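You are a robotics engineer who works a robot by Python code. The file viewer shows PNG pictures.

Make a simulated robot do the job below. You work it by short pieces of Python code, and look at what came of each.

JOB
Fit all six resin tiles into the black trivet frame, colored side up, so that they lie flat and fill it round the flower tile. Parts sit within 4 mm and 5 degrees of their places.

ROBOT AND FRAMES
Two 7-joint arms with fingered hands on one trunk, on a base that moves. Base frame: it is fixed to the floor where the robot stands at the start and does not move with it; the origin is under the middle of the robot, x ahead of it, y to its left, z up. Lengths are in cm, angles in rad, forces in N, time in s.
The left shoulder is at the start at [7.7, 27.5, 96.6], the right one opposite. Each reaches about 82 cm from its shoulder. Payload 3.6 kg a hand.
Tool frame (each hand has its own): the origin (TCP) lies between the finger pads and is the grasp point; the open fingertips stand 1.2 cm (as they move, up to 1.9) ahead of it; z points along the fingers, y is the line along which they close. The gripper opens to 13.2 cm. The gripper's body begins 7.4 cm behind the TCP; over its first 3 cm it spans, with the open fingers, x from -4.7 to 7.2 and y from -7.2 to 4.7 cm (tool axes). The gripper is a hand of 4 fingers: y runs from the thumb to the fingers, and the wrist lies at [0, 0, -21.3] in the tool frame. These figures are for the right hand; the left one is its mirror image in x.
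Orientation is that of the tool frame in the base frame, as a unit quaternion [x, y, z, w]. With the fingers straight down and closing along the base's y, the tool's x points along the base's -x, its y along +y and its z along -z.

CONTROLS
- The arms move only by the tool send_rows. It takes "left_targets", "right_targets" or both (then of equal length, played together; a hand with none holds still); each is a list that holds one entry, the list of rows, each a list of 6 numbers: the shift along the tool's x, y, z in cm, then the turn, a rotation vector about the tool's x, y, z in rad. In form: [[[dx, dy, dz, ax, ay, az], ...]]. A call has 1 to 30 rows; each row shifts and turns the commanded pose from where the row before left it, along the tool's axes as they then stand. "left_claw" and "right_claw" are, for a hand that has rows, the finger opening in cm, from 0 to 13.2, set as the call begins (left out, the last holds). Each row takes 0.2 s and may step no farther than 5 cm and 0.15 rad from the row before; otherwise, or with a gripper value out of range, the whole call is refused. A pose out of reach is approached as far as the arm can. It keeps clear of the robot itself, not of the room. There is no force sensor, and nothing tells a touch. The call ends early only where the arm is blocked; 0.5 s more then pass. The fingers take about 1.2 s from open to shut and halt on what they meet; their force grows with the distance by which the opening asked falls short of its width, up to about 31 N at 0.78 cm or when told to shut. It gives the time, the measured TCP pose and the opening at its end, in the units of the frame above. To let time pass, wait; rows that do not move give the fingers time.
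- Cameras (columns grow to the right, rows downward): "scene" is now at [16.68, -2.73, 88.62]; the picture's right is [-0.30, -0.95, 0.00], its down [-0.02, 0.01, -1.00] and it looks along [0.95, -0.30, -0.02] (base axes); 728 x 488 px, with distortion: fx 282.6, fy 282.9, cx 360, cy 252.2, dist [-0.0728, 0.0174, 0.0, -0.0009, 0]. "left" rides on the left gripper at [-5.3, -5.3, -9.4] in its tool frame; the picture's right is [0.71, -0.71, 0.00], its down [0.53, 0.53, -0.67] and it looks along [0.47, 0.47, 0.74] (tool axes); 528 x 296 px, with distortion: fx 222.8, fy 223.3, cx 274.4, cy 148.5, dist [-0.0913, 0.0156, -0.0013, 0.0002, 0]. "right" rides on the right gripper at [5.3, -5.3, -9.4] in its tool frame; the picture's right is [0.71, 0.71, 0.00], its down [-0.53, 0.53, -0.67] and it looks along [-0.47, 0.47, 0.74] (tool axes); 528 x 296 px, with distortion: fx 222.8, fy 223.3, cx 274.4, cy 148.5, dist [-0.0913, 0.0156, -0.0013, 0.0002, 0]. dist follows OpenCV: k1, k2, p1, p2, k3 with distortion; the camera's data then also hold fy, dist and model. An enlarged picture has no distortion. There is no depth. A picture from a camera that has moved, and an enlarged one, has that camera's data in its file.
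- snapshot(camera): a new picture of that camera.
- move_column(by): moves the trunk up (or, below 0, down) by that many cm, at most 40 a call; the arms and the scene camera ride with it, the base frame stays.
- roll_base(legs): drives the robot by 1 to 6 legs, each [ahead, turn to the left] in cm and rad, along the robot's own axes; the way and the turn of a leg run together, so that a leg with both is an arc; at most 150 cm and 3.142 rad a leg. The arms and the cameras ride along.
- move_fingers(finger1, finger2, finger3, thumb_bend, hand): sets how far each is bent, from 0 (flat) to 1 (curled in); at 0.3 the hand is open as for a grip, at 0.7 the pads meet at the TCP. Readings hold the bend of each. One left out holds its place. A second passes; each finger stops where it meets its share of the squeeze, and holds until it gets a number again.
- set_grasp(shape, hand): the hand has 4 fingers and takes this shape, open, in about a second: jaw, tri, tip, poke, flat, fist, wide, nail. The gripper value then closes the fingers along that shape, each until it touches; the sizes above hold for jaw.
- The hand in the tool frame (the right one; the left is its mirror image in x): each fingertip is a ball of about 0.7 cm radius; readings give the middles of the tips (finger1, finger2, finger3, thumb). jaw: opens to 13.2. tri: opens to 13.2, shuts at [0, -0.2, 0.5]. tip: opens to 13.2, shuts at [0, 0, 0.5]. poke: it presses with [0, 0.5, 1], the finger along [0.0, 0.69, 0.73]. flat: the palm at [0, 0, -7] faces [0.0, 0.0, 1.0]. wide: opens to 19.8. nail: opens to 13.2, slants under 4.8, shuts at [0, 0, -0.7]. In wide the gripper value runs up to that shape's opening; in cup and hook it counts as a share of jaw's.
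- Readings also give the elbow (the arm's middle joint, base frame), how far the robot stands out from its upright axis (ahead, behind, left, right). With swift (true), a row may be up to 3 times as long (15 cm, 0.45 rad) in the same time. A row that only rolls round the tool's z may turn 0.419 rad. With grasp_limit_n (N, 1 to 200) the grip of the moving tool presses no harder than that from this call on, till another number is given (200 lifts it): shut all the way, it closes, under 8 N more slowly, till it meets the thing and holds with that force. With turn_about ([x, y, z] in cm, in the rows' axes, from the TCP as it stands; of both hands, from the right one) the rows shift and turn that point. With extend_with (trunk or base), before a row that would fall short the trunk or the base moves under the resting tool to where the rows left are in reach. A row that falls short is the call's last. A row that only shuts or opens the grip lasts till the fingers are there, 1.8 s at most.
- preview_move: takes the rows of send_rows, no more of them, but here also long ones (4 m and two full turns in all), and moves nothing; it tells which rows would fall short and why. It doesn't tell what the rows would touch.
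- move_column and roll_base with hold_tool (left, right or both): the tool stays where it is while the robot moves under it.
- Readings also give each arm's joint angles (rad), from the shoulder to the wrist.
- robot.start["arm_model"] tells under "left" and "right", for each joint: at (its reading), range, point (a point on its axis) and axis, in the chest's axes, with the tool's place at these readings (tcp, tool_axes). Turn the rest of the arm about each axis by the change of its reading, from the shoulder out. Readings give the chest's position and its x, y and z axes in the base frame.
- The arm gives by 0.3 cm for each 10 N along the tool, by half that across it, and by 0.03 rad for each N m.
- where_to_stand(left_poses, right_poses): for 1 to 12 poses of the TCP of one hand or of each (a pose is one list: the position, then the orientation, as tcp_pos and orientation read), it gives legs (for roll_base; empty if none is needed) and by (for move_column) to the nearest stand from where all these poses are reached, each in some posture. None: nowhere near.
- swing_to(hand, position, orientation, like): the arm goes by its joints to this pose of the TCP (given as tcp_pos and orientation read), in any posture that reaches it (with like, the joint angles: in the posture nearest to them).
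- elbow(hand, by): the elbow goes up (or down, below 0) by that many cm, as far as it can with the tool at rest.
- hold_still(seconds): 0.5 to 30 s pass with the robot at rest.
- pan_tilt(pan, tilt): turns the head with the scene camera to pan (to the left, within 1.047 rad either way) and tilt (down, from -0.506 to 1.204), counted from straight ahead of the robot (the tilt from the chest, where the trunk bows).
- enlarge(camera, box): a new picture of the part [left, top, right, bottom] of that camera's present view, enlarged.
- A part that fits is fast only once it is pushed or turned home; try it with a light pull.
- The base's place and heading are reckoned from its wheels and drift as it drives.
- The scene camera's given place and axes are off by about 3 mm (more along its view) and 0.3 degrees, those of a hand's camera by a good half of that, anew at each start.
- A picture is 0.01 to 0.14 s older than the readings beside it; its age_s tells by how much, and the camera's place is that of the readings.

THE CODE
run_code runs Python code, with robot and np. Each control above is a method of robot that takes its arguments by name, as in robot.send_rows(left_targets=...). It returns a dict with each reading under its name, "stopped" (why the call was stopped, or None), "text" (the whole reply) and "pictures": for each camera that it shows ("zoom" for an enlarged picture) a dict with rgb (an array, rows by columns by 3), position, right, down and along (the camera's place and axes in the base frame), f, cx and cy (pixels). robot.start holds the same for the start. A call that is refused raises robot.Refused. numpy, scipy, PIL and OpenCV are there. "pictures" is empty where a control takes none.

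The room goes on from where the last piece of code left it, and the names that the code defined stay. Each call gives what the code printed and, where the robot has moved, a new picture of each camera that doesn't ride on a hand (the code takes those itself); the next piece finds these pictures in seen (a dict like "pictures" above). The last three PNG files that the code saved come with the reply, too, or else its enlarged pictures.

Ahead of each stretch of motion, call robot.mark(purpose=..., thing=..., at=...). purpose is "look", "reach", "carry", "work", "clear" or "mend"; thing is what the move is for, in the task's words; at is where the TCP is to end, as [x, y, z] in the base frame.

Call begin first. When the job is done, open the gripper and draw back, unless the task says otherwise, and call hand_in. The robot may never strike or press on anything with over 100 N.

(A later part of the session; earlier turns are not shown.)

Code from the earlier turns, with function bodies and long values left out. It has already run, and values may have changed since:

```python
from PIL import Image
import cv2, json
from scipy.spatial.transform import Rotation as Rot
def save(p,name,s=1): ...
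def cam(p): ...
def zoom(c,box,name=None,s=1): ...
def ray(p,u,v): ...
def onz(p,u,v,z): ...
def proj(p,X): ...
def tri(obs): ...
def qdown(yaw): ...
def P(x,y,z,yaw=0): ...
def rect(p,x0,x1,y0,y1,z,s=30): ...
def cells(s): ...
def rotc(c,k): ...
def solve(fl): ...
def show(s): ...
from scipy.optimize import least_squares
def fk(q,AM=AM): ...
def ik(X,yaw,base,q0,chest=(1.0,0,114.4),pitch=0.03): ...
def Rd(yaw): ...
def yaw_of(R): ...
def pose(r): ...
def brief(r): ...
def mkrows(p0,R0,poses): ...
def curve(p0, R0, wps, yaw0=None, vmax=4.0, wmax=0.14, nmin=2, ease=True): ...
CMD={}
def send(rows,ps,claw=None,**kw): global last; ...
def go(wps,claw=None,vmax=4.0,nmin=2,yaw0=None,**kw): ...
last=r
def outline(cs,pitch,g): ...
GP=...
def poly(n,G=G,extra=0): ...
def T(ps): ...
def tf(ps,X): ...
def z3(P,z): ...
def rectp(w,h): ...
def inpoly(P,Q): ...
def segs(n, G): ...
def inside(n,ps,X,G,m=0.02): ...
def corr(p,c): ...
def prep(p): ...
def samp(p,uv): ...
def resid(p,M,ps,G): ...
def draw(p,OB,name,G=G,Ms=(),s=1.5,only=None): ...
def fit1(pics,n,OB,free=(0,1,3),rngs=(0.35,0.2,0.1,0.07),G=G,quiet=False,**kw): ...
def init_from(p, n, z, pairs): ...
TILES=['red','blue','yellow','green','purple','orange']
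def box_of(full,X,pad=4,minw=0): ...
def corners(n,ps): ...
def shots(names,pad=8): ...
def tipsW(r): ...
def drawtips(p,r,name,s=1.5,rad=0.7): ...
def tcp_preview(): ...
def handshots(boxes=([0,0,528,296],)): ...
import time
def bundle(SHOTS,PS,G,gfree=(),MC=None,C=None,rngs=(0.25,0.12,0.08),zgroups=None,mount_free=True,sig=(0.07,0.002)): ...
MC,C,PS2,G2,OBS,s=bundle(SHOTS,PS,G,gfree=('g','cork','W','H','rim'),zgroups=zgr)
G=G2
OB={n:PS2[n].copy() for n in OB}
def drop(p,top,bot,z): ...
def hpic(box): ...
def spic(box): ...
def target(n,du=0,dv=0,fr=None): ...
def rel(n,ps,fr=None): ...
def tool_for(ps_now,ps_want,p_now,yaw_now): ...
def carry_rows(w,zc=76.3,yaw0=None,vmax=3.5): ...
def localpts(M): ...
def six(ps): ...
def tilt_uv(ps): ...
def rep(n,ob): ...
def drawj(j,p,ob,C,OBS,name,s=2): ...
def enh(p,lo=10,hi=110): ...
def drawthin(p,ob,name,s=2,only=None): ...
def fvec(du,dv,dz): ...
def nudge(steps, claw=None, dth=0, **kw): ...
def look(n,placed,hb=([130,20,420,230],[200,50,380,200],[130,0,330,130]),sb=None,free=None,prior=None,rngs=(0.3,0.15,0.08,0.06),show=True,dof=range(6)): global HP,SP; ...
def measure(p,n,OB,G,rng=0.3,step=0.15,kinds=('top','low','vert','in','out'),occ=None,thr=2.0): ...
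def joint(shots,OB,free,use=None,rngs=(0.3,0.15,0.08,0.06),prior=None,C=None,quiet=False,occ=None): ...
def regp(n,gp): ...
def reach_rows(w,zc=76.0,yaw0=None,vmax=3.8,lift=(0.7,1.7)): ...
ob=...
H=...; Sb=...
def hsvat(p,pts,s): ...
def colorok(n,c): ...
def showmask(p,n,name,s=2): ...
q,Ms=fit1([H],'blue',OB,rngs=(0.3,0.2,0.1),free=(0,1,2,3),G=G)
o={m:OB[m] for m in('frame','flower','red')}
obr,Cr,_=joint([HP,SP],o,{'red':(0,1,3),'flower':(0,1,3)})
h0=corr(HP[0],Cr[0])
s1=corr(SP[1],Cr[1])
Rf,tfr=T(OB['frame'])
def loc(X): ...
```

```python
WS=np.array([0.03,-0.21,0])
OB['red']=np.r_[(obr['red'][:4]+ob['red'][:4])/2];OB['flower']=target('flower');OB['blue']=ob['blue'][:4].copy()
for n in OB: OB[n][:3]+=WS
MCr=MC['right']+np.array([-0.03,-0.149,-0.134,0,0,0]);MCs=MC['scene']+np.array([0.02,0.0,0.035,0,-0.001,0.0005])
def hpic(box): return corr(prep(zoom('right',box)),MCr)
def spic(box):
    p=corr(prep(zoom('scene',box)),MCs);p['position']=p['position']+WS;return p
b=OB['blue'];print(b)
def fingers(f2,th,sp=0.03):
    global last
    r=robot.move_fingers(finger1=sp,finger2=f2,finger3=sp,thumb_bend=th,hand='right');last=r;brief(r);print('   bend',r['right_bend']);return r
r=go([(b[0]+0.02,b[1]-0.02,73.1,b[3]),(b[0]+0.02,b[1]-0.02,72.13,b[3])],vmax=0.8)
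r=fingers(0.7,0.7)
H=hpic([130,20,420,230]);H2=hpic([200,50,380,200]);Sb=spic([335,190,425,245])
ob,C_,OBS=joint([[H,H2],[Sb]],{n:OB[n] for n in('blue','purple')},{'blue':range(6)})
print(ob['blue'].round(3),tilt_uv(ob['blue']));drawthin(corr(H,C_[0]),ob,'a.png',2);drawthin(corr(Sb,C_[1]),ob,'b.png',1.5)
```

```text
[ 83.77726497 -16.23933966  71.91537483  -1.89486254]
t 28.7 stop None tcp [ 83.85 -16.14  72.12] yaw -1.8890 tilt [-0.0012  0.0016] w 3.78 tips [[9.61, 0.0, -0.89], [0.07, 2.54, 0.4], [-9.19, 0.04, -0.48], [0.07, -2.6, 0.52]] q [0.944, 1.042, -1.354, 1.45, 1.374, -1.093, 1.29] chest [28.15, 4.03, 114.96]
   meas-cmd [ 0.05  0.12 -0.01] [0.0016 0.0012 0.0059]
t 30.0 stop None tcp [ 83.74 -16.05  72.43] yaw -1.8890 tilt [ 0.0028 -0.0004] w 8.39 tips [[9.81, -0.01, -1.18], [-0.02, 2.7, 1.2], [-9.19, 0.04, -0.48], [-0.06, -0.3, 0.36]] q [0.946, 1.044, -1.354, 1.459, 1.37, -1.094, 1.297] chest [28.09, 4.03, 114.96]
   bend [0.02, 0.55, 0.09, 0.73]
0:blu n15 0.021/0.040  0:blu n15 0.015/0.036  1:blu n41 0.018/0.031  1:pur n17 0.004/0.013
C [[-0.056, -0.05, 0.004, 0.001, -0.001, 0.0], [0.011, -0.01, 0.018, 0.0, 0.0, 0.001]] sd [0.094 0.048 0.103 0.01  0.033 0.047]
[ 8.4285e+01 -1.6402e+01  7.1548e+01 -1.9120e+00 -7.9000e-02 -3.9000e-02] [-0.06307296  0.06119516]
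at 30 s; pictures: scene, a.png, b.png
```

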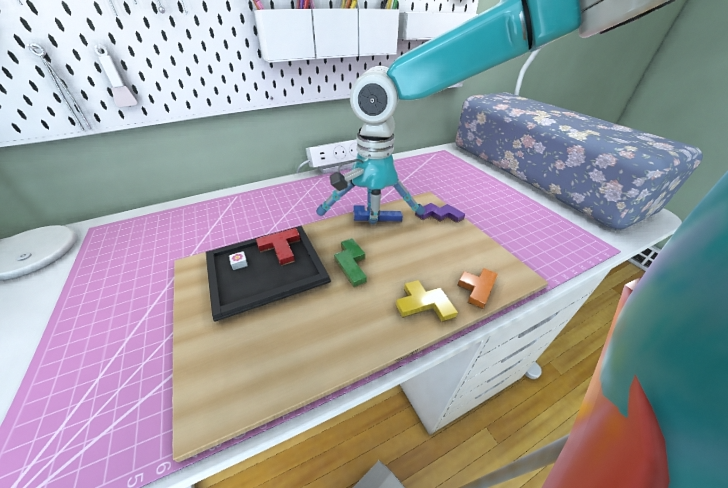

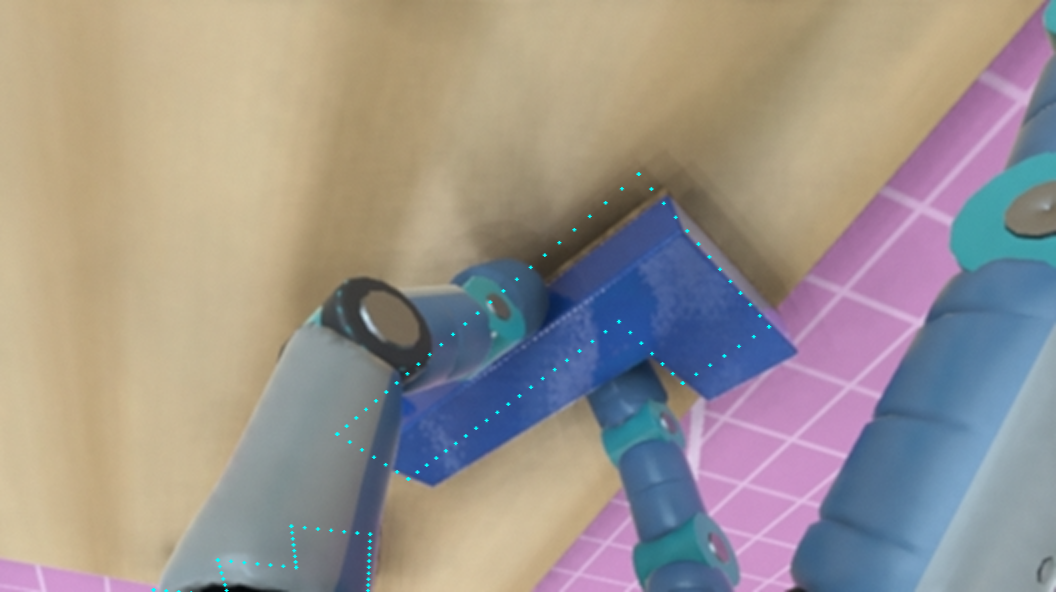

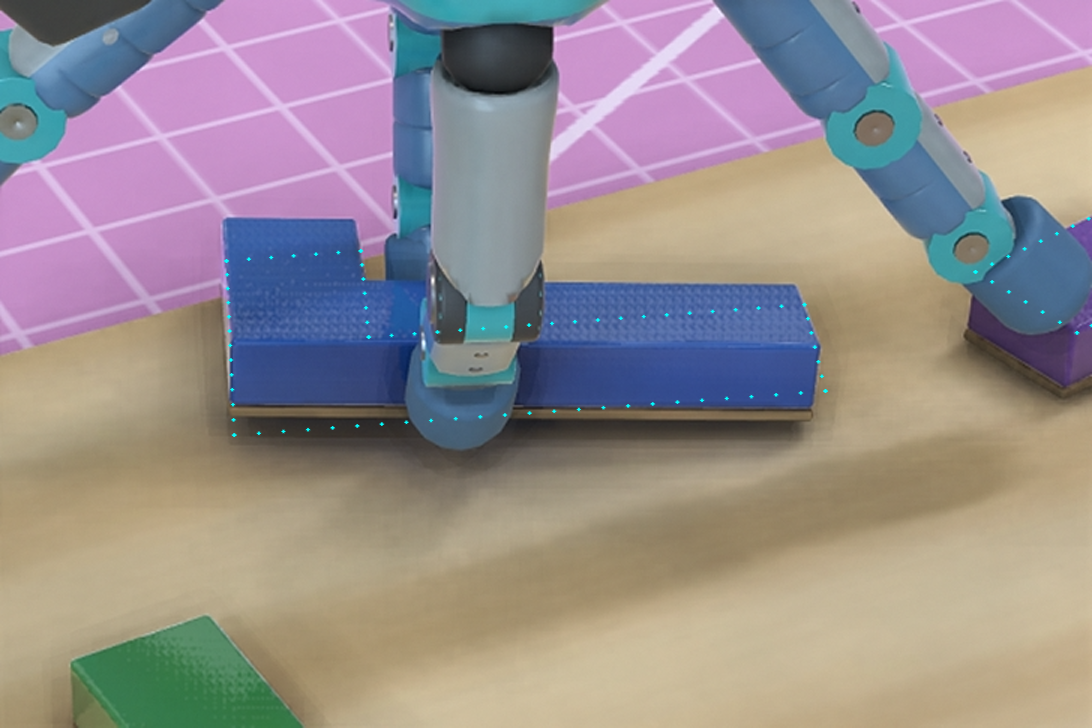

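```python
def pnp_init(n,obs,ps0):
    # obs: (picture, grid corner, pixel)
    def f(x): return np.concatenate([proj(p,tf(x,np.r_[(np.array(c)-0.5-np.array(GP[n]))*2.4,0]))[0]-np.array(u) for p,c,u in obs])
    s=least_squares(f,six(ps0));return s.x
q=pnp_init('blue',[(Sb,(6,0),(233/1.5,341/1.5)),(Sb,(6,4),(820/1.5,344/1.5)),(Sb,(4,0),(223/1.5,218/1.5)),(Sb,(5,4),(797/1.5,285/1.5)),(H,(6,0),(681/2,232/2)),(H,(4,0),(798/2,351/2)),(H,(4,1),(708/2,400/2)),(H,(5,4),(432/2,486/2))],OB['blue'])
ob,C_,OBS=joint([[H,H2],[Sb]],{'blue':q,'purple':OB['purple']},{'blue':range(6)})
print(ob['blue'].round(3),tilt_uv(ob['blue']));drawthin(corr(H,C_[0]),ob,'a.png',2);drawthin(corr(Sb,C_[1]),ob,'b.png',1.5)
print(tf(ob['blue'],z3(poly('blue',G),-1.3)).round(2))
```

```text
0:blu n145 0.009/0.039  0:blu n132 0.009/0.020  1:blu n168 0.022/0.037  1:pur n17 0.006/0.012
C [[0.01, -0.076, -0.084, 0.0, -0.0, -0.001], [0.019, -0.014, 0.084, 0.001, 0.0, 0.002]] sd [0.066 0.042 0.054 0.004 0.004 0.004]
[ 8.5055e+01 -1.6697e+01  7.2144e+01 -1.8970e+00  7.3000e-02  7.6000e-02] [ 0.09479631 -0.0443544 ]
[[ 89.5  -14.22  70.68]
 [ 85.07 -12.73  71.12]
 [ 82.01 -21.7   70.7 ]
 [ 84.18 -22.43  70.49]
 [ 86.5  -15.62  70.81]
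 [ 88.76 -16.38  70.58]]
at 30 s; pictures: a.png, b.png
```

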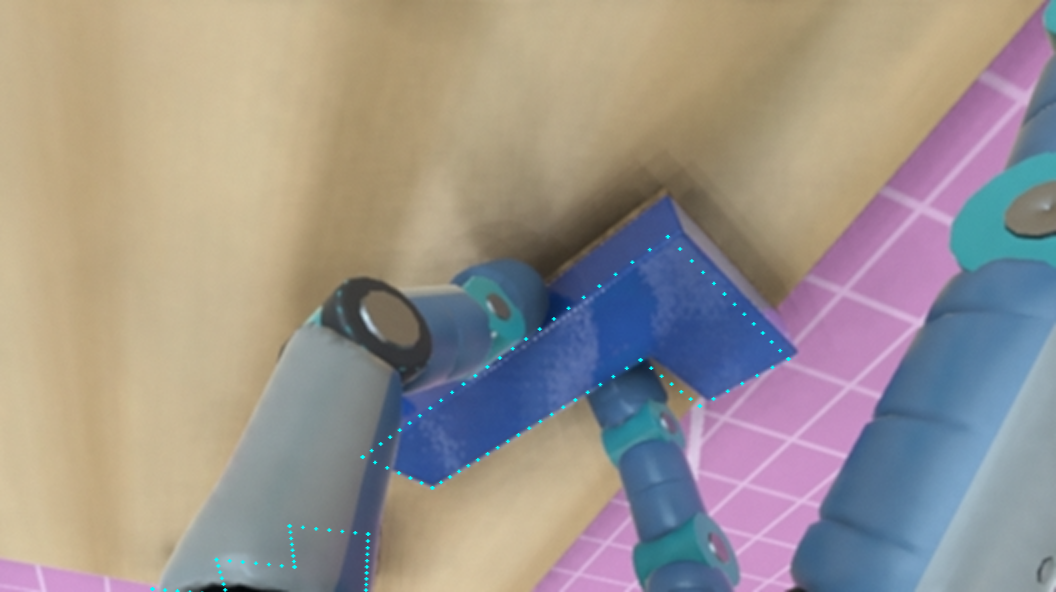

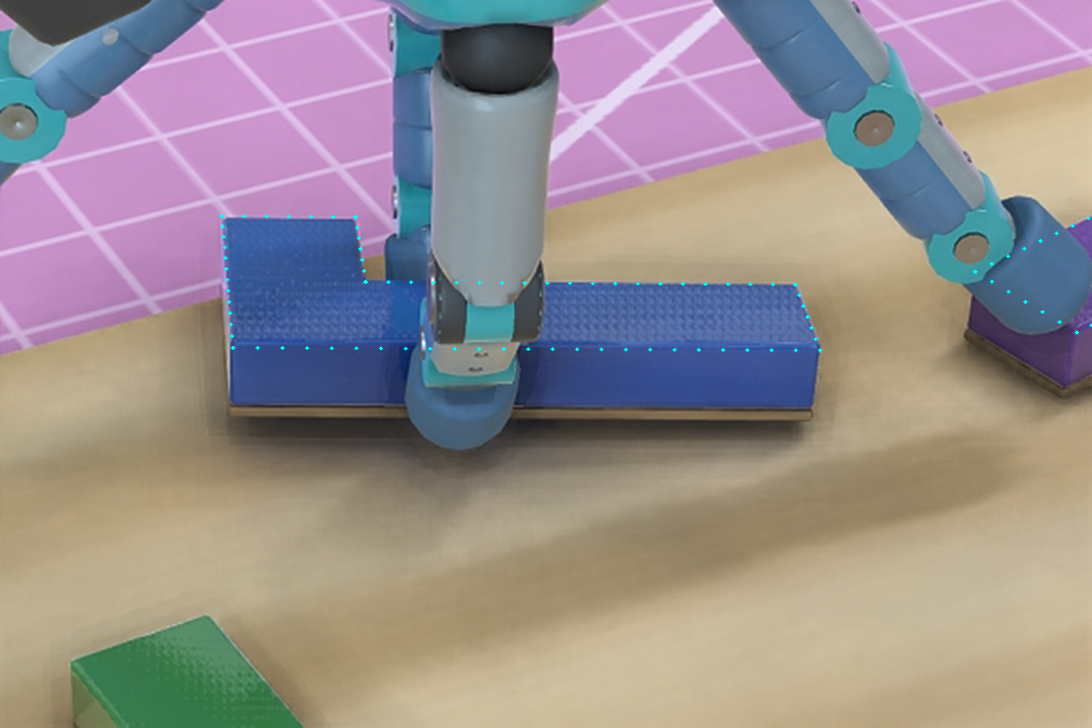

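```python
print(last['right_shape'])
ydir=CMD['R'].apply([0,1,0]);p0=CMD['p'].copy();print(ydir)
robot.mark(purpose='mend',thing='blue tile',at=[float(v) for v in p0+1.15*ydir])
ps=[(p0+[0,0,0.15],CMD['R'])]+[(p0+[0,0,dz]+ydir*a,CMD['R']) for a,dz in((0.2,0.15),(0.6,0.1),(1.0,0.05),(1.15,0.0))]
r=send(mkrows(p0,CMD['R'],ps),ps,claw=4.3);print(r['right_shape'],r['right_bend'])
H=hpic([130,20,420,230]);H2=hpic([200,50,380,200]);Sb=spic([335,190,425,245])
OB['blue']=np.array([84.95,-16.65,71.915,-1.897])
ob,C_,OBS=joint([[H,H2],[Sb]],{n:OB[n] for n in('blue','purple')},{'blue':(0,1,3)},rngs=(0.5,0.3,0.15,0.08))
print(ob['blue'].round(3),tilt_uv(ob['blue']));drawthin(corr(H,C_[0]),ob,'a.png',2);drawthin(corr(Sb,C_[1]),ob,'b.png',1.5)
```

```text
fingers
[ 0.94794848 -0.31842374  0.        ]
t 31.5 stop None tcp [ 85.05 -16.67  72.07] yaw -1.8890 tilt [-0.0044 -0.0007] w 4.29 tips [[9.59, -0.06, -1.02], [0.0, 2.89, 0.6], [-9.58, 0.0, -0.96], [-0.01, -2.77, 0.45]] q [0.948, 1.026, -1.347, 1.396, 1.393, -1.096, 1.244] chest [28.15, 3.92, 115.13]
   meas-cmd [ 0.16 -0.04 -0.06] [-0.0007  0.0044  0.0059]
tip [0.05, 0.56, 0.05, 0.57]
0:blu n188 0.016/0.032  0:pur n13 0.027/0.149  0:blu n182 0.016/0.027  1:blu n173 0.006/0.015  1:pur n33 0.016/0.031
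C [[-0.018, -0.042, -0.204, -0.0, -0.005, -0.002], [0.019, -0.017, -0.001, -0.0, 0.001, -0.001]] sd [0.028 0.021 0.003]
[ 85.298 -16.774  71.915  -1.899   0.      0.   ] [ 0. -0.]
at 31 s; pictures: scene, a.png, b.png
```

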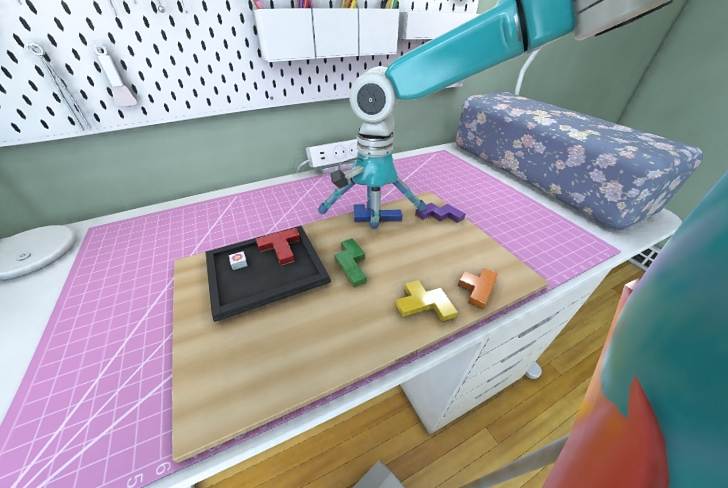

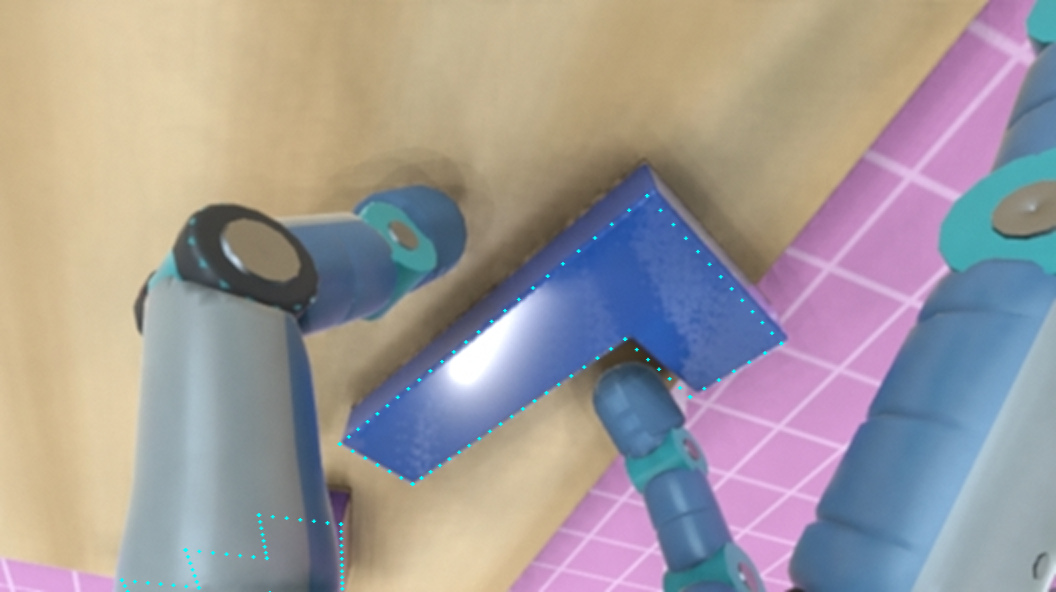

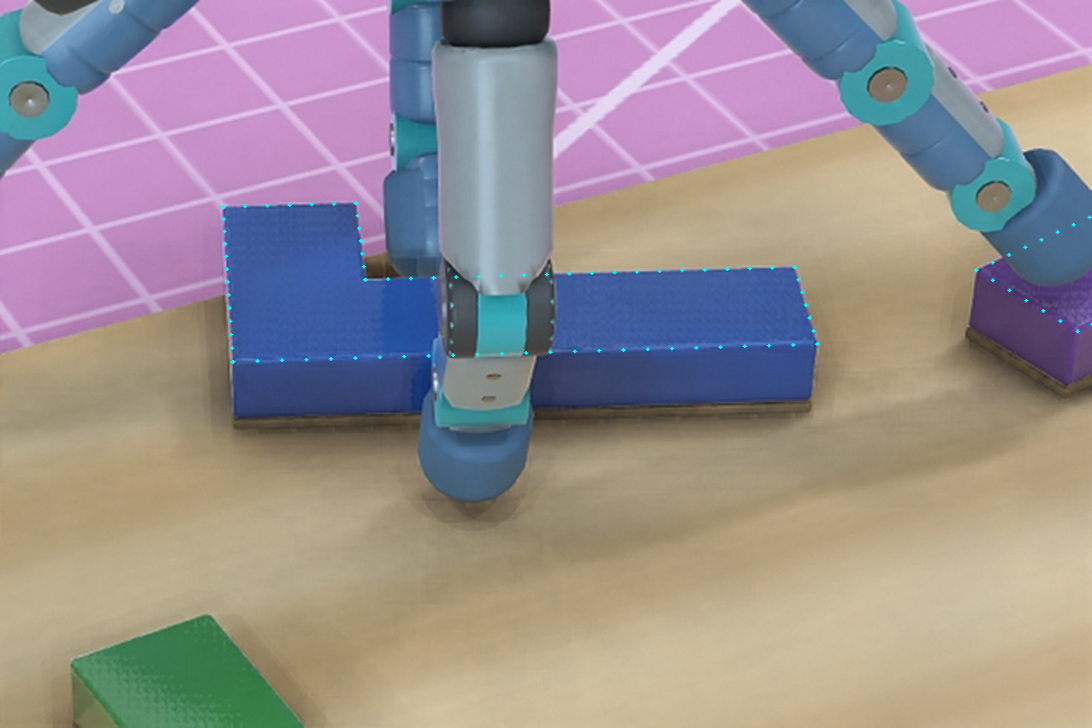

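```python
OB['blue']=ob['blue'][:4].copy()
p0=CMD['p'].copy();ps=[(p0+ydir*0.28+[0,0,0.03],CMD['R'])]
robot.mark(purpose='reach',thing='blue tile',at=[float(v) for v in ps[0][0]])
r=send(mkrows(p0,CMD['R'],ps),ps)
r=send([[0]*6],[(CMD['p'],CMD['R'])],claw=0,grasp_limit_n=20);print(r['right_bend'])
def spare(v=0.0):
    global last
    r=robot.move_fingers(finger1=v,finger3=v,hand='right');last=r;brief(r);print('   bend',r['right_bend'],r['right_shape']);return r
r=spare()
H=hpic([130,20,420,230]);H2=hpic([200,50,380,200]);Sb=spic([335,190,425,245])
ob,C_,OBS=joint([[H,H2],[Sb]],{n:OB[n] for n in('blue','purple')},{'blue':range(6)})
print(ob['blue'].round(3),tilt_uv(ob['blue']));drawthin(corr(H,C_[0]),ob,'a.png',2);drawthin(corr(Sb,C_[1]),ob,'b.png',1.5)
```

```text
t 32.0 stop None tcp [ 85.23 -16.76  72.05] yaw -1.8890 tilt [-0.0044 -0.0007] w 4.37 tips [[9.59, -0.06, -1.02], [0.01, 3.01, 0.54], [-9.58, 0.0, -0.96], [-0.01, -2.77, 0.45]] q [0.948, 1.026, -1.346, 1.384, 1.398, -1.096, 1.234] chest [28.15, 3.92, 115.13]
   meas-cmd [ 0.08 -0.05 -0.11] [-0.0007  0.0044  0.0059]
t 33.9 stop None tcp [ 85.22 -16.76  72.05] yaw -1.8890 tilt [-0.0016 -0.0012] w 2.05 tips [[8.88, -0.03, -0.35], [-0.06, 1.36, 0.42], [-8.91, -0.06, -0.32], [-0.04, -1.6, 0.45]] q [0.948, 1.026, -1.346, 1.386, 1.396, -1.096, 1.234] chest [28.15, 3.92, 115.13]
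   meas-cmd [ 0.07 -0.05 -0.11] [-0.0012  0.0016  0.0059]
[0.13, 0.66, 0.13, 0.63]
t 34.9 stop None tcp [ 85.22 -16.73  72.04] yaw -1.8890 tilt [-0.0016 -0.0012] w 8.08 tips [[9.37, 0.02, -0.66], [-0.06, 1.36, 0.42], [-9.53, -0.02, -0.8], [-0.04, -1.6, 0.45]] q [0.948, 1.025, -1.346, 1.386, 1.396, -1.096, 1.234] chest [28.15, 3.92, 115.13]
   bend [0.07, 0.66, 0.06, 0.63] fingers
0:blu n157 0.012/0.027  0:pur n6 0.002/0.003  0:blu n154 0.011/0.020  1:blu n173 0.005/0.014  1:pur n31 0.011/0.032
C [[-0.077, -0.115, 0.033, 0.001, -0.002, -0.0], [0.013, -0.002, 0.006, 0.001, -0.0, 0.002]] sd [0.036 0.026 0.037 0.003 0.004 0.004]
[ 8.5183e+01 -1.6708e+01  7.2009e+01 -1.8920e+00 -1.0000e-03 -0.0000e+00] [-0.0003616   0.00050878]
at 35 s; pictures: scene, a.png, b.png
```

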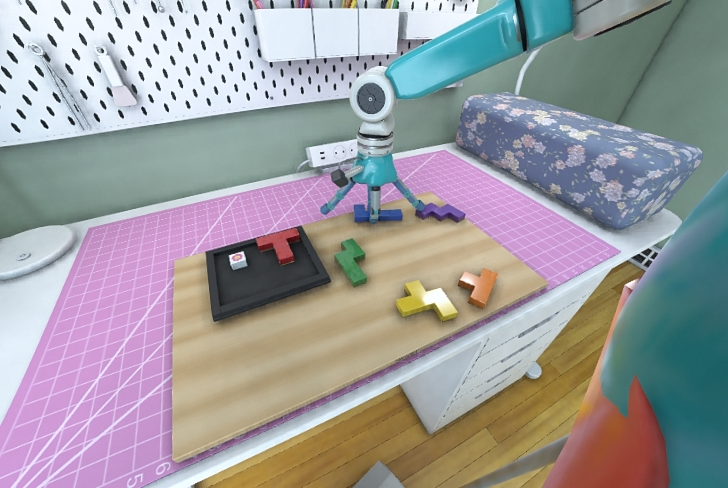

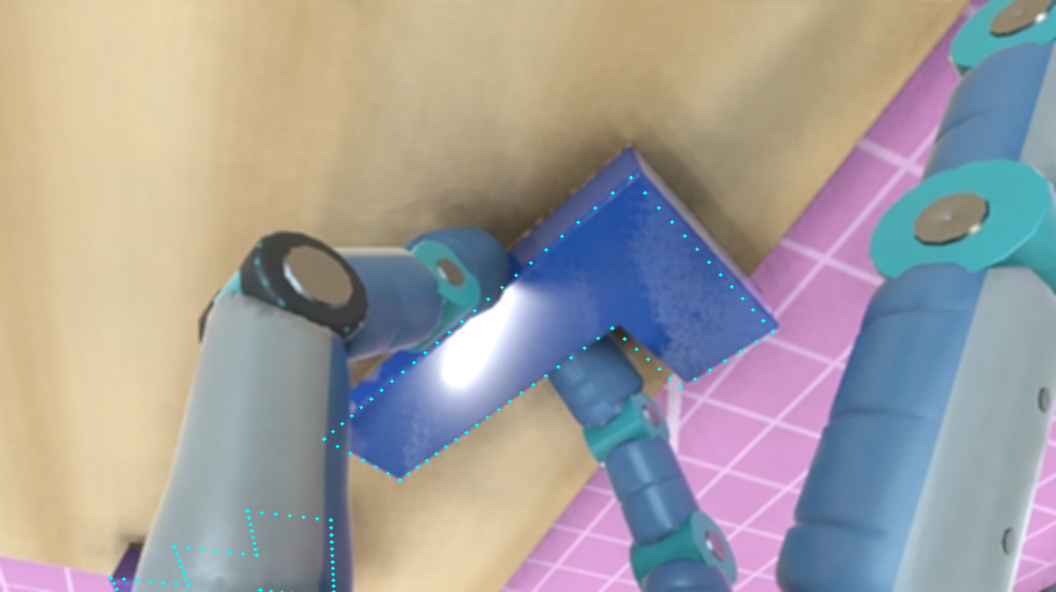

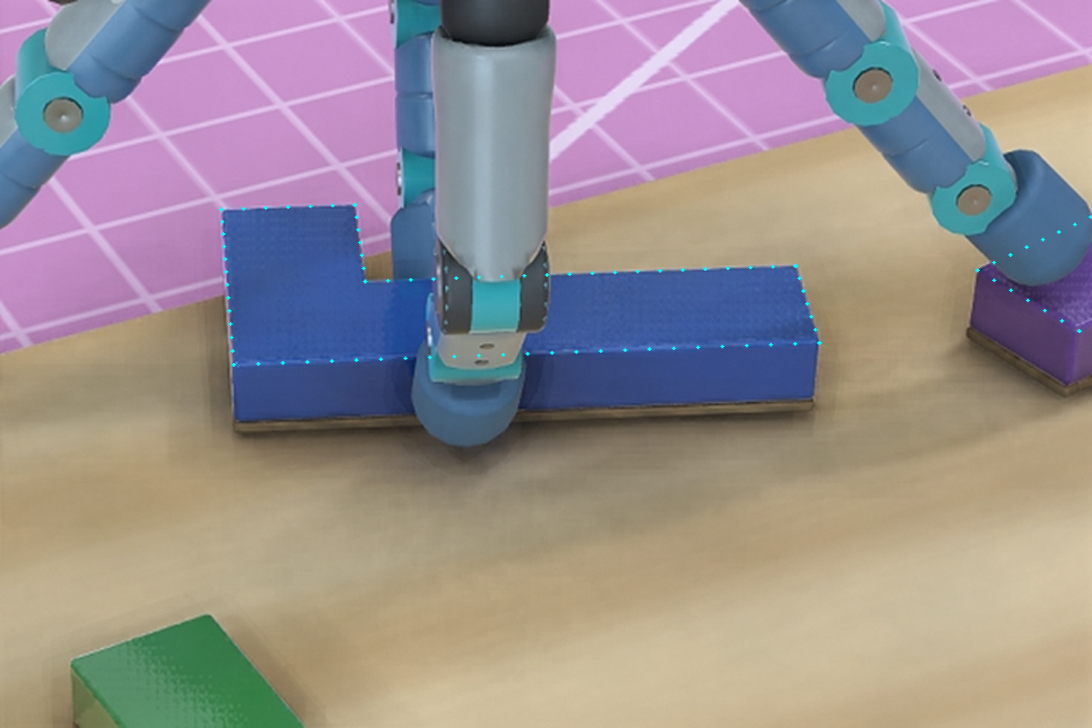

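```python
_measure0=measure
def measure(p,n,OB,G,rng=0.3,step=0.15,**kw):
    M=_measure0(p,n,OB,G,rng,step,**kw)
    if M is None or n=='frame' or len(M['I'])==0: return M
    SG=segs(n,G);ps=OB[n];A=tf(ps,[s[0] for s in SG])[M['I']];B=tf(ps,[s[1] for s in SG])[M['I']]
    X=A+(B-A)*M['t'][:,None];d=p['position']-X;d/=np.linalg.norm(d,axis=1)[:,None];e=B-A;e/=np.linalg.norm(e,axis=1)[:,None]
    face=(np.cross(e,T(ps)[0][:,2])*d).sum(1)
    ok=(M['kd']=='vert')|(face<0)|(face>0.42)
    M={k_:(v[ok] if k_!='n' else v) for k_,v in M.items()};M['w']=M['w']*np.where(M['kd']=='vert',0.5,np.where(M['kd']=='low',0.7,1));return M
ob,C_,OBS=joint([[H,H2],[Sb]],{n:OB[n] for n in('blue','purple')},{'blue':range(6)})
print(ob['blue'].round(3),tilt_uv(ob['blue']));drawthin(corr(H,C_[0]),ob,'c.png',2)
OB['blue']=ob['blue'][:4].copy()
CMD['p']=np.array([85.19,-16.73,72.09]);CMD['R']=Rot.from_rotvec([-0.001,0.001,0])*Rd(-1.892)
tg=target('blue',-0.02,0.04);tg[2]+=1.7
w=tool_for(OB['blue'],tg,CMD['p'],-1.892);print(tg,w)
robot.mark(purpose='carry',thing='blue tile',at=[float(w[0]),float(w[1]),float(w[2]-1.4)])
rows,ps=carry_rows(w,zc=76.5);print(len(rows),robot.preview_move(right_targets=[rows])['text'])
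r=send(rows,ps)
OB['blue']=tg.copy()
ob=look('blue',['red'])
```

```text
0:blu n85 0.009/0.020  0:pur n6 0.007/0.009  0:blu n83 0.009/0.013  1:blu n174 0.006/0.021  1:pur n25 0.014/0.038
C [[-0.08, -0.082, 0.007, 0.001, -0.001, 0.002], [-0.041, -0.043, 0.014, 0.001, -0.002, -0.001]] sd [0.047 0.046 0.049 0.005 0.005 0.004]
[ 8.5220e+01 -1.6505e+01  7.2138e+01 -1.9010e+00 -8.0000e-03  7.0000e-03] [0.00457175 0.00977647]
[ 7.63675897e+01 -7.85601893e-01  7.47913446e+01  6.88827122e-02] [76.58682705 -0.72625831 74.74313841  0.07750509]
20 every row is in reach
right fingertips at the last pose, as now bent (base frame): [[67.2, -1.4, 75.5], [76.5, 0.7, 74.3], [86.1, 0.1, 75.6], [76.7, -2.3, 74.4]]
t 39.2 stop None tcp [76.54 -0.69 74.81] yaw 0.0781 tilt [-0.0042  0.0058] w 8.19 tips [[9.42, 0.0, -0.8], [-0.06, 1.36, 0.42], [-9.56, -0.1, -0.86], [-0.04, -1.6, 0.45]] q [1.157, 0.792, -1.508, 1.62, 1.311, -1.168, -0.199] chest [28.16, 3.93, 115.11]
   meas-cmd [-0.05  0.04  0.07] [0.0058 0.0042 0.0005]
0:fra n92 0.009/0.020  0:flo n14 0.030/0.032  0:red n76 0.016/0.059  0:blu n84 0.006/0.044  0:fra n45 0.009/0.022  0:red n46 0.009/0.046  0:blu n80 0.005/0.026  0:fra n20 0.007/0.009  1:fra n195 0.006/0.010  1:flo n66 0.011/0.031  1:red n65 0.022/0.032  1:blu n77 0.012/0.024  1:fra n40 0.003/0.012  1:red n69 0.018/0.044  1:blu n75 0.008/0.028
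C [[0.066, 0.033, 0.091, -0.001, 0.002, 0.004], [0.042, 0.005, 0.007, -0.0, -0.001, 0.0]] sd [0.015 0.016 0.021 0.003 0.008 0.002]
blue rel du,dv,dz,dth [-0.023  0.259  1.721 -0.004] slope u,v [-0.01   0.006]
at 39 s; pictures: scene, c.png, a.png, b.png
```

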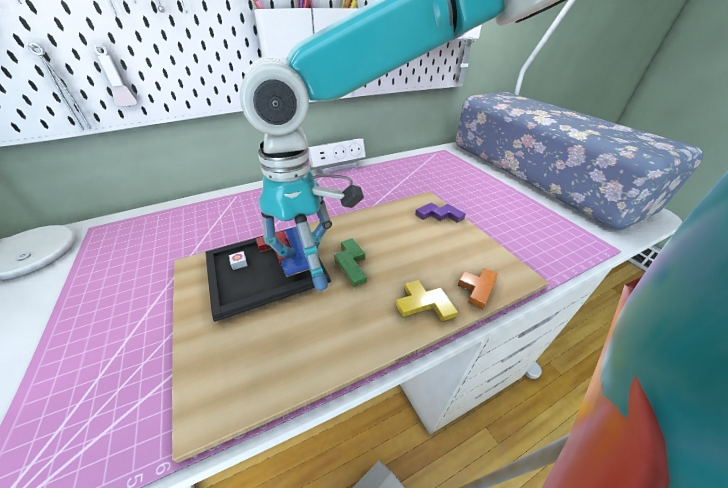

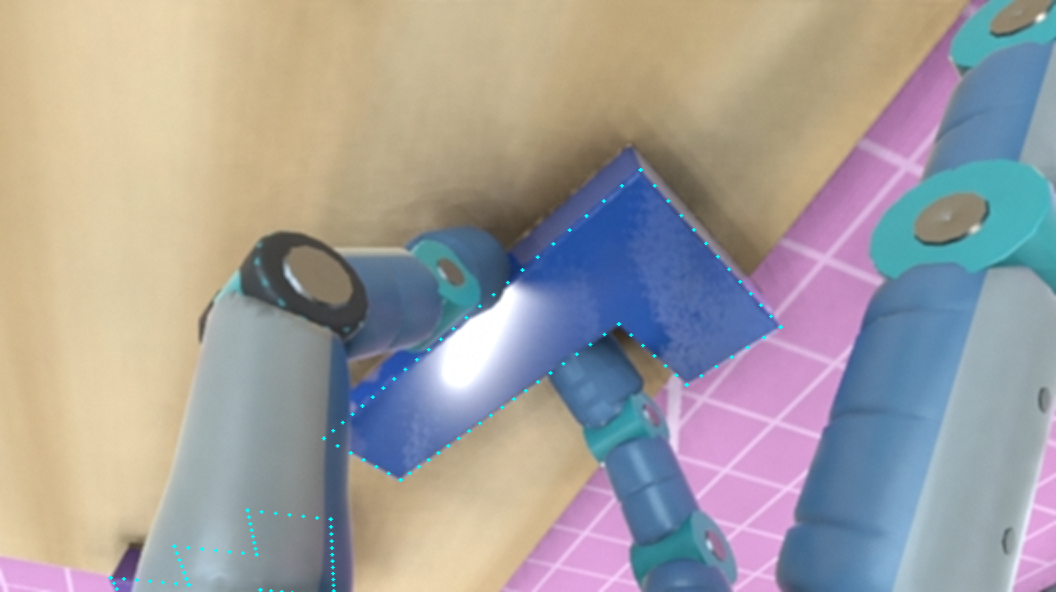

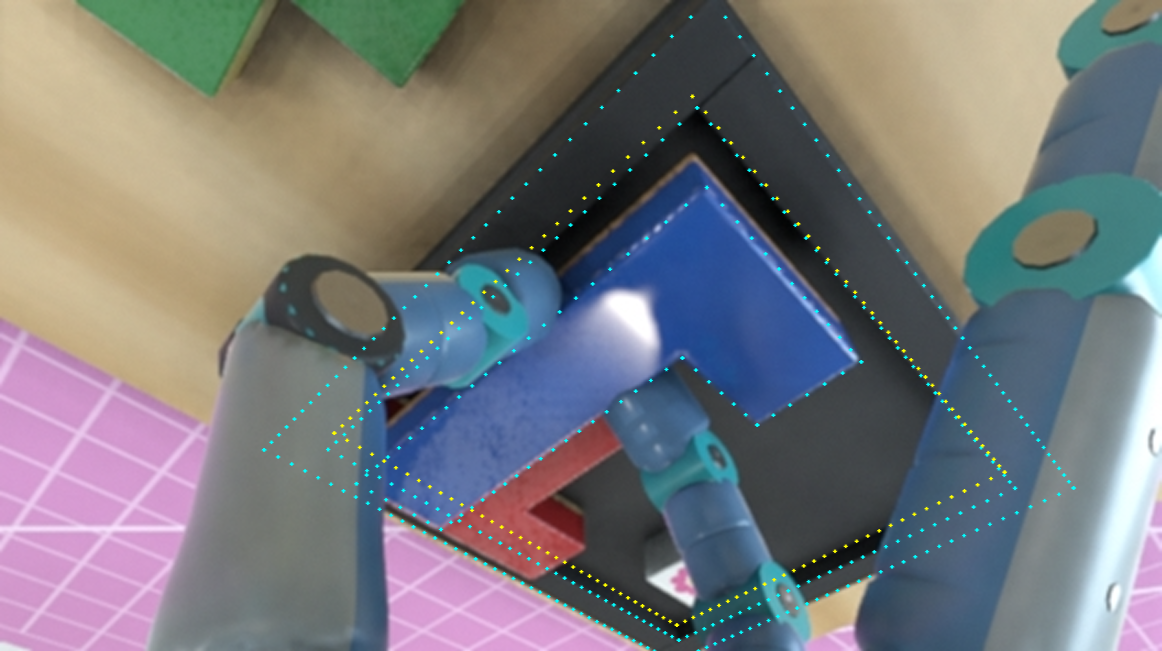

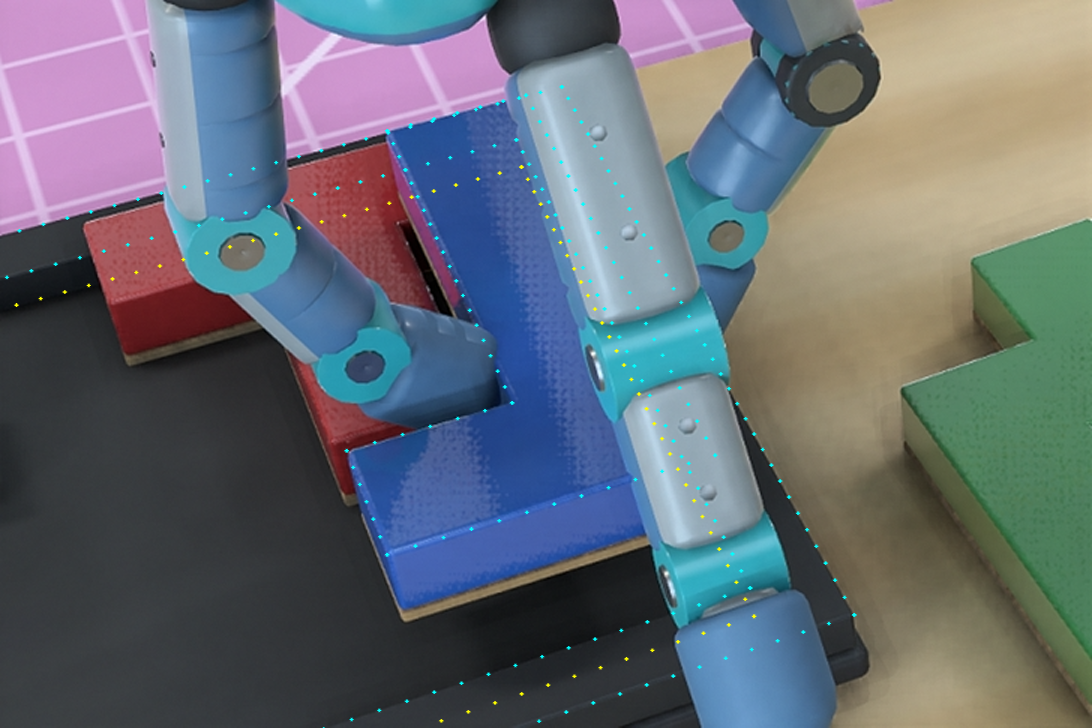

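```python
OB['blue']=ob['blue'].copy()
def step(n,steps,claw=None,dth=0):
    r=nudge(steps,claw,dth);s_=steps[-1];p=CMD['p']
    OB[n]=six(OB[n]).copy();OB[n][:3]+=fvec(*s_[:3]);OB[n][3]+=(s_[3] if len(s_)>3 else dth);return r
r=step('blue',[(0,-0.12,-0.1),(0,-0.22,-0.22)],dth=0.003)
PRI={m:[.08,.08,.05,.015,1,1] for m in TILES}
ob=look('blue',['red'],free={'red':(0,1,3)},prior={'red':PRI['red']},hb=([130,20,420,230],[200,50,380,200],[190,100,330,210],[250,0,420,130]))
```

```text
t 40.0 stop None tcp [76.46 -0.73 74.63] yaw 0.0760 tilt [-0.0023  0.0079] w 8.18 tips [[9.47, -0.06, -0.86], [-0.06, 1.36, 0.42], [-9.56, -0.1, -0.86], [-0.04, -1.6, 0.45]] q [1.154, 0.792, -1.51, 1.625, 1.304, -1.164, -0.19] chest [28.15, 3.92, 115.11]
   meas-cmd [0.09 0.01 0.11] [ 0.0079  0.0023 -0.0045]
0:fra n75 0.007/0.015  0:flo n17 0.036/0.038  0:red n85 0.006/0.045  0:blu n82 0.006/0.016  0:fra n41 0.009/0.018  0:red n44 0.005/0.013  0:blu n77 0.004/0.008  0:fra n13 0.006/0.014  0:red n74 0.010/0.019  0:blu n68 0.002/0.007  0:fra n29 0.008/0.017  0:blu n4 0.016/0.038  1:fra n195 0.006/0.010  1:flo n66 0.010/0.031  1:red n79 0.016/0.040  1:blu n75 0.016/0.028  1:fra n45 0.003/0.009  1:red n83 0.011/0.047  1:blu n76 0.010/0.023
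C [[0.062, 0.077, 0.137, -0.001, 0.001, 0.004], [0.035, 0.01, 0.002, -0.0, -0.0, -0.0]] sd [0.013 0.017 0.021 0.003 0.007 0.002]
blue rel du,dv,dz,dth [-1.000e-03  2.000e-02  1.511e+00 -7.000e-03] slope u,v [-0.01   0.008]
red rel du,dv,dz,dth [-0.04   0.091 -0.011 -0.   ] slope u,v [-0.  0.]
at 40 s; pictures: scene, a.png, b.png
```

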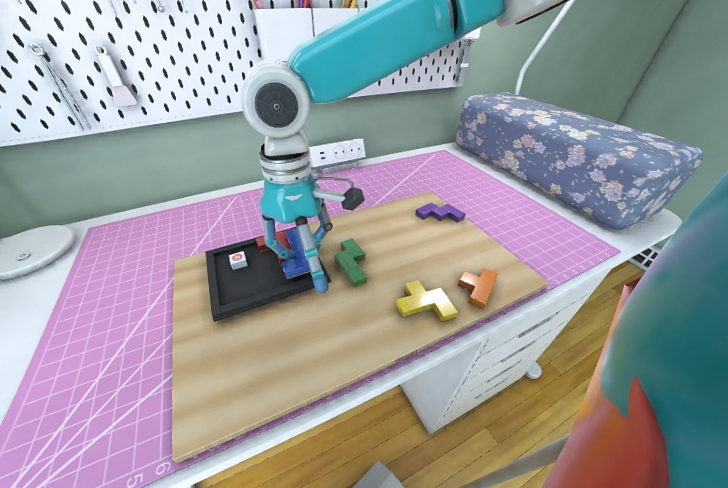

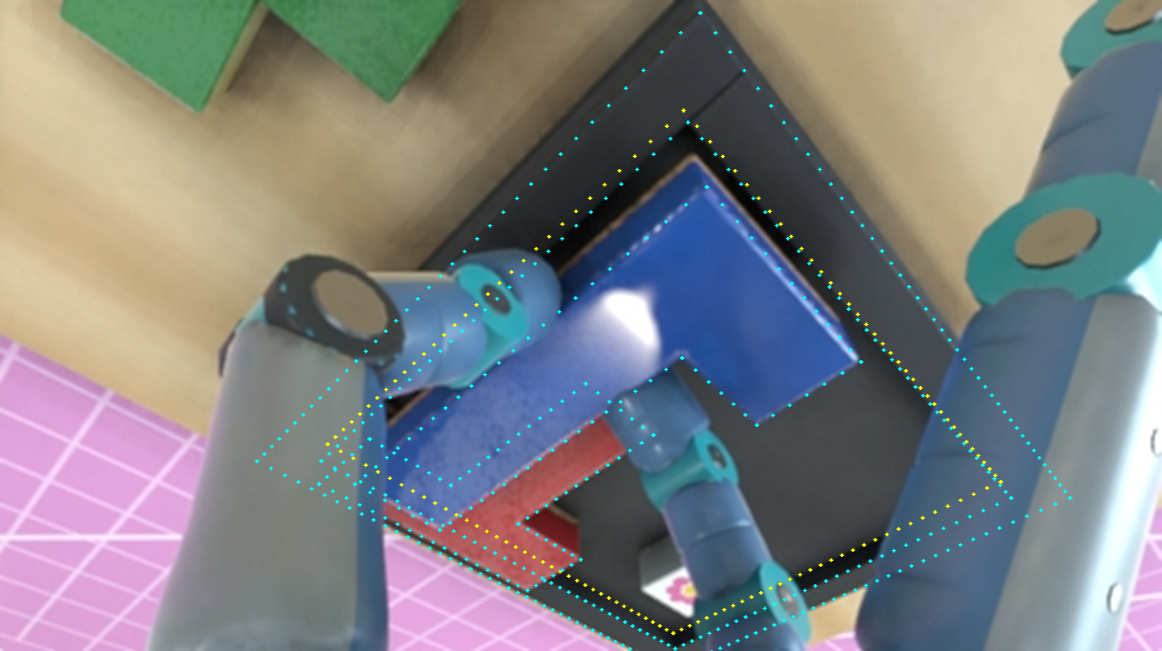

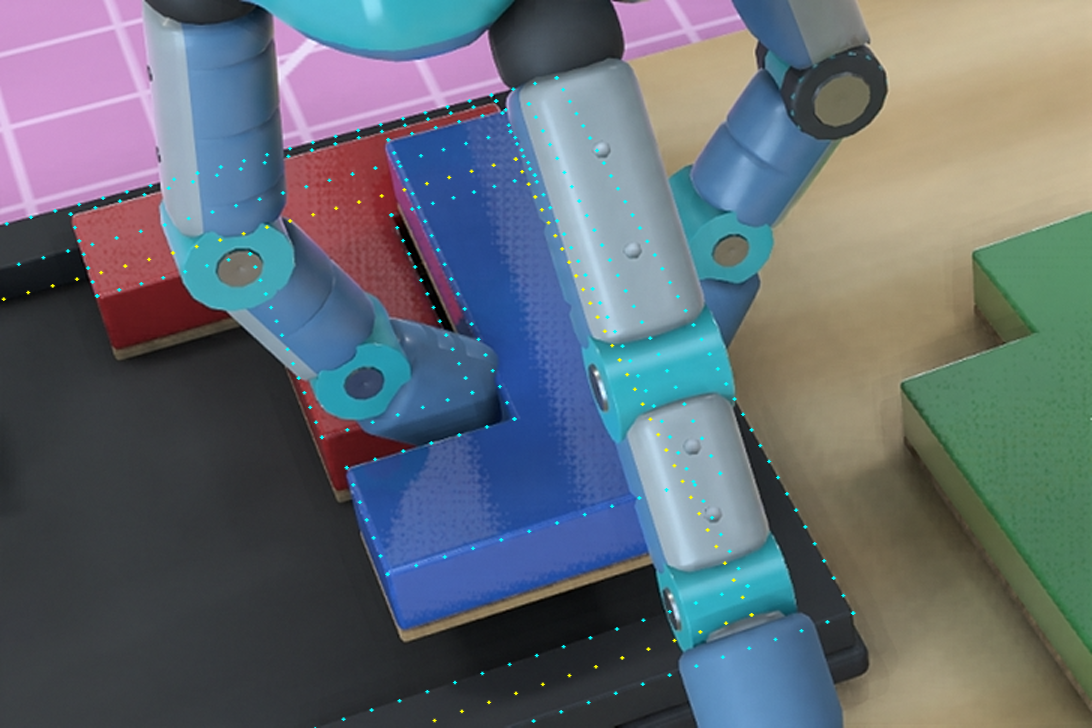

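```python
OB['blue']=ob['blue'].copy();OB['red']=ob['red'][:4].copy()
r=step('blue',[(-0.02,0,-0.25),(-0.02,0,-0.55),(-0.02,0,-0.85),(-0.02,0,-1.1)],dth=0.004)
HB=([130,20,420,230],[200,50,380,200],[190,100,330,210],[250,0,420,130])
ob=look('blue',['red'],free={'red':(0,1,3)},prior={'red':PRI['red']},hb=HB)
```

```text
t 41.2 stop None tcp [76.41 -0.69 73.46] yaw 0.0860 tilt [0.0057 0.0063] w 8.27 tips [[9.47, -0.06, -0.86], [-0.06, 1.36, 0.42], [-9.56, -0.1, -0.86], [-0.04, -1.6, 0.45]] q [1.14, 0.773, -1.518, 1.602, 1.283, -1.15, -0.197] chest [28.15, 3.92, 115.11]
   meas-cmd [0.04 0.03 0.04] [ 0.0062 -0.0057  0.0015]
0:fra n34 0.008/0.012  0:flo n9 0.025/0.027  0:red n84 0.006/0.054  0:blu n81 0.007/0.019  0:fra n27 0.014/0.027  0:red n21 0.001/0.002  0:blu n81 0.005/0.014  0:fra n5 0.007/0.016  0:red n46 0.006/0.040  0:blu n68 0.003/0.006  0:fra n14 0.011/0.023  1:fra n186 0.006/0.009  1:flo n66 0.012/0.030  1:red n85 0.016/0.040  1:blu n80 0.010/0.025  1:fra n44 0.004/0.012  1:red n85 0.007/0.045  1:blu n78 0.012/0.035
C [[0.11, 0.035, -0.037, -0.0, -0.001, 0.001], [0.046, -0.073, -0.06, -0.001, 0.0, -0.001]] sd [0.014 0.018 0.02  0.003 0.007 0.002]
blue rel du,dv,dz,dth [-0.081  0.044  0.443  0.008] slope u,v [-0.002  0.013]
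red rel du,dv,dz,dth [-0.097  0.083 -0.011  0.001] slope u,v [-0.  0.]
at 41 s; pictures: scene, a.png, b.png
```

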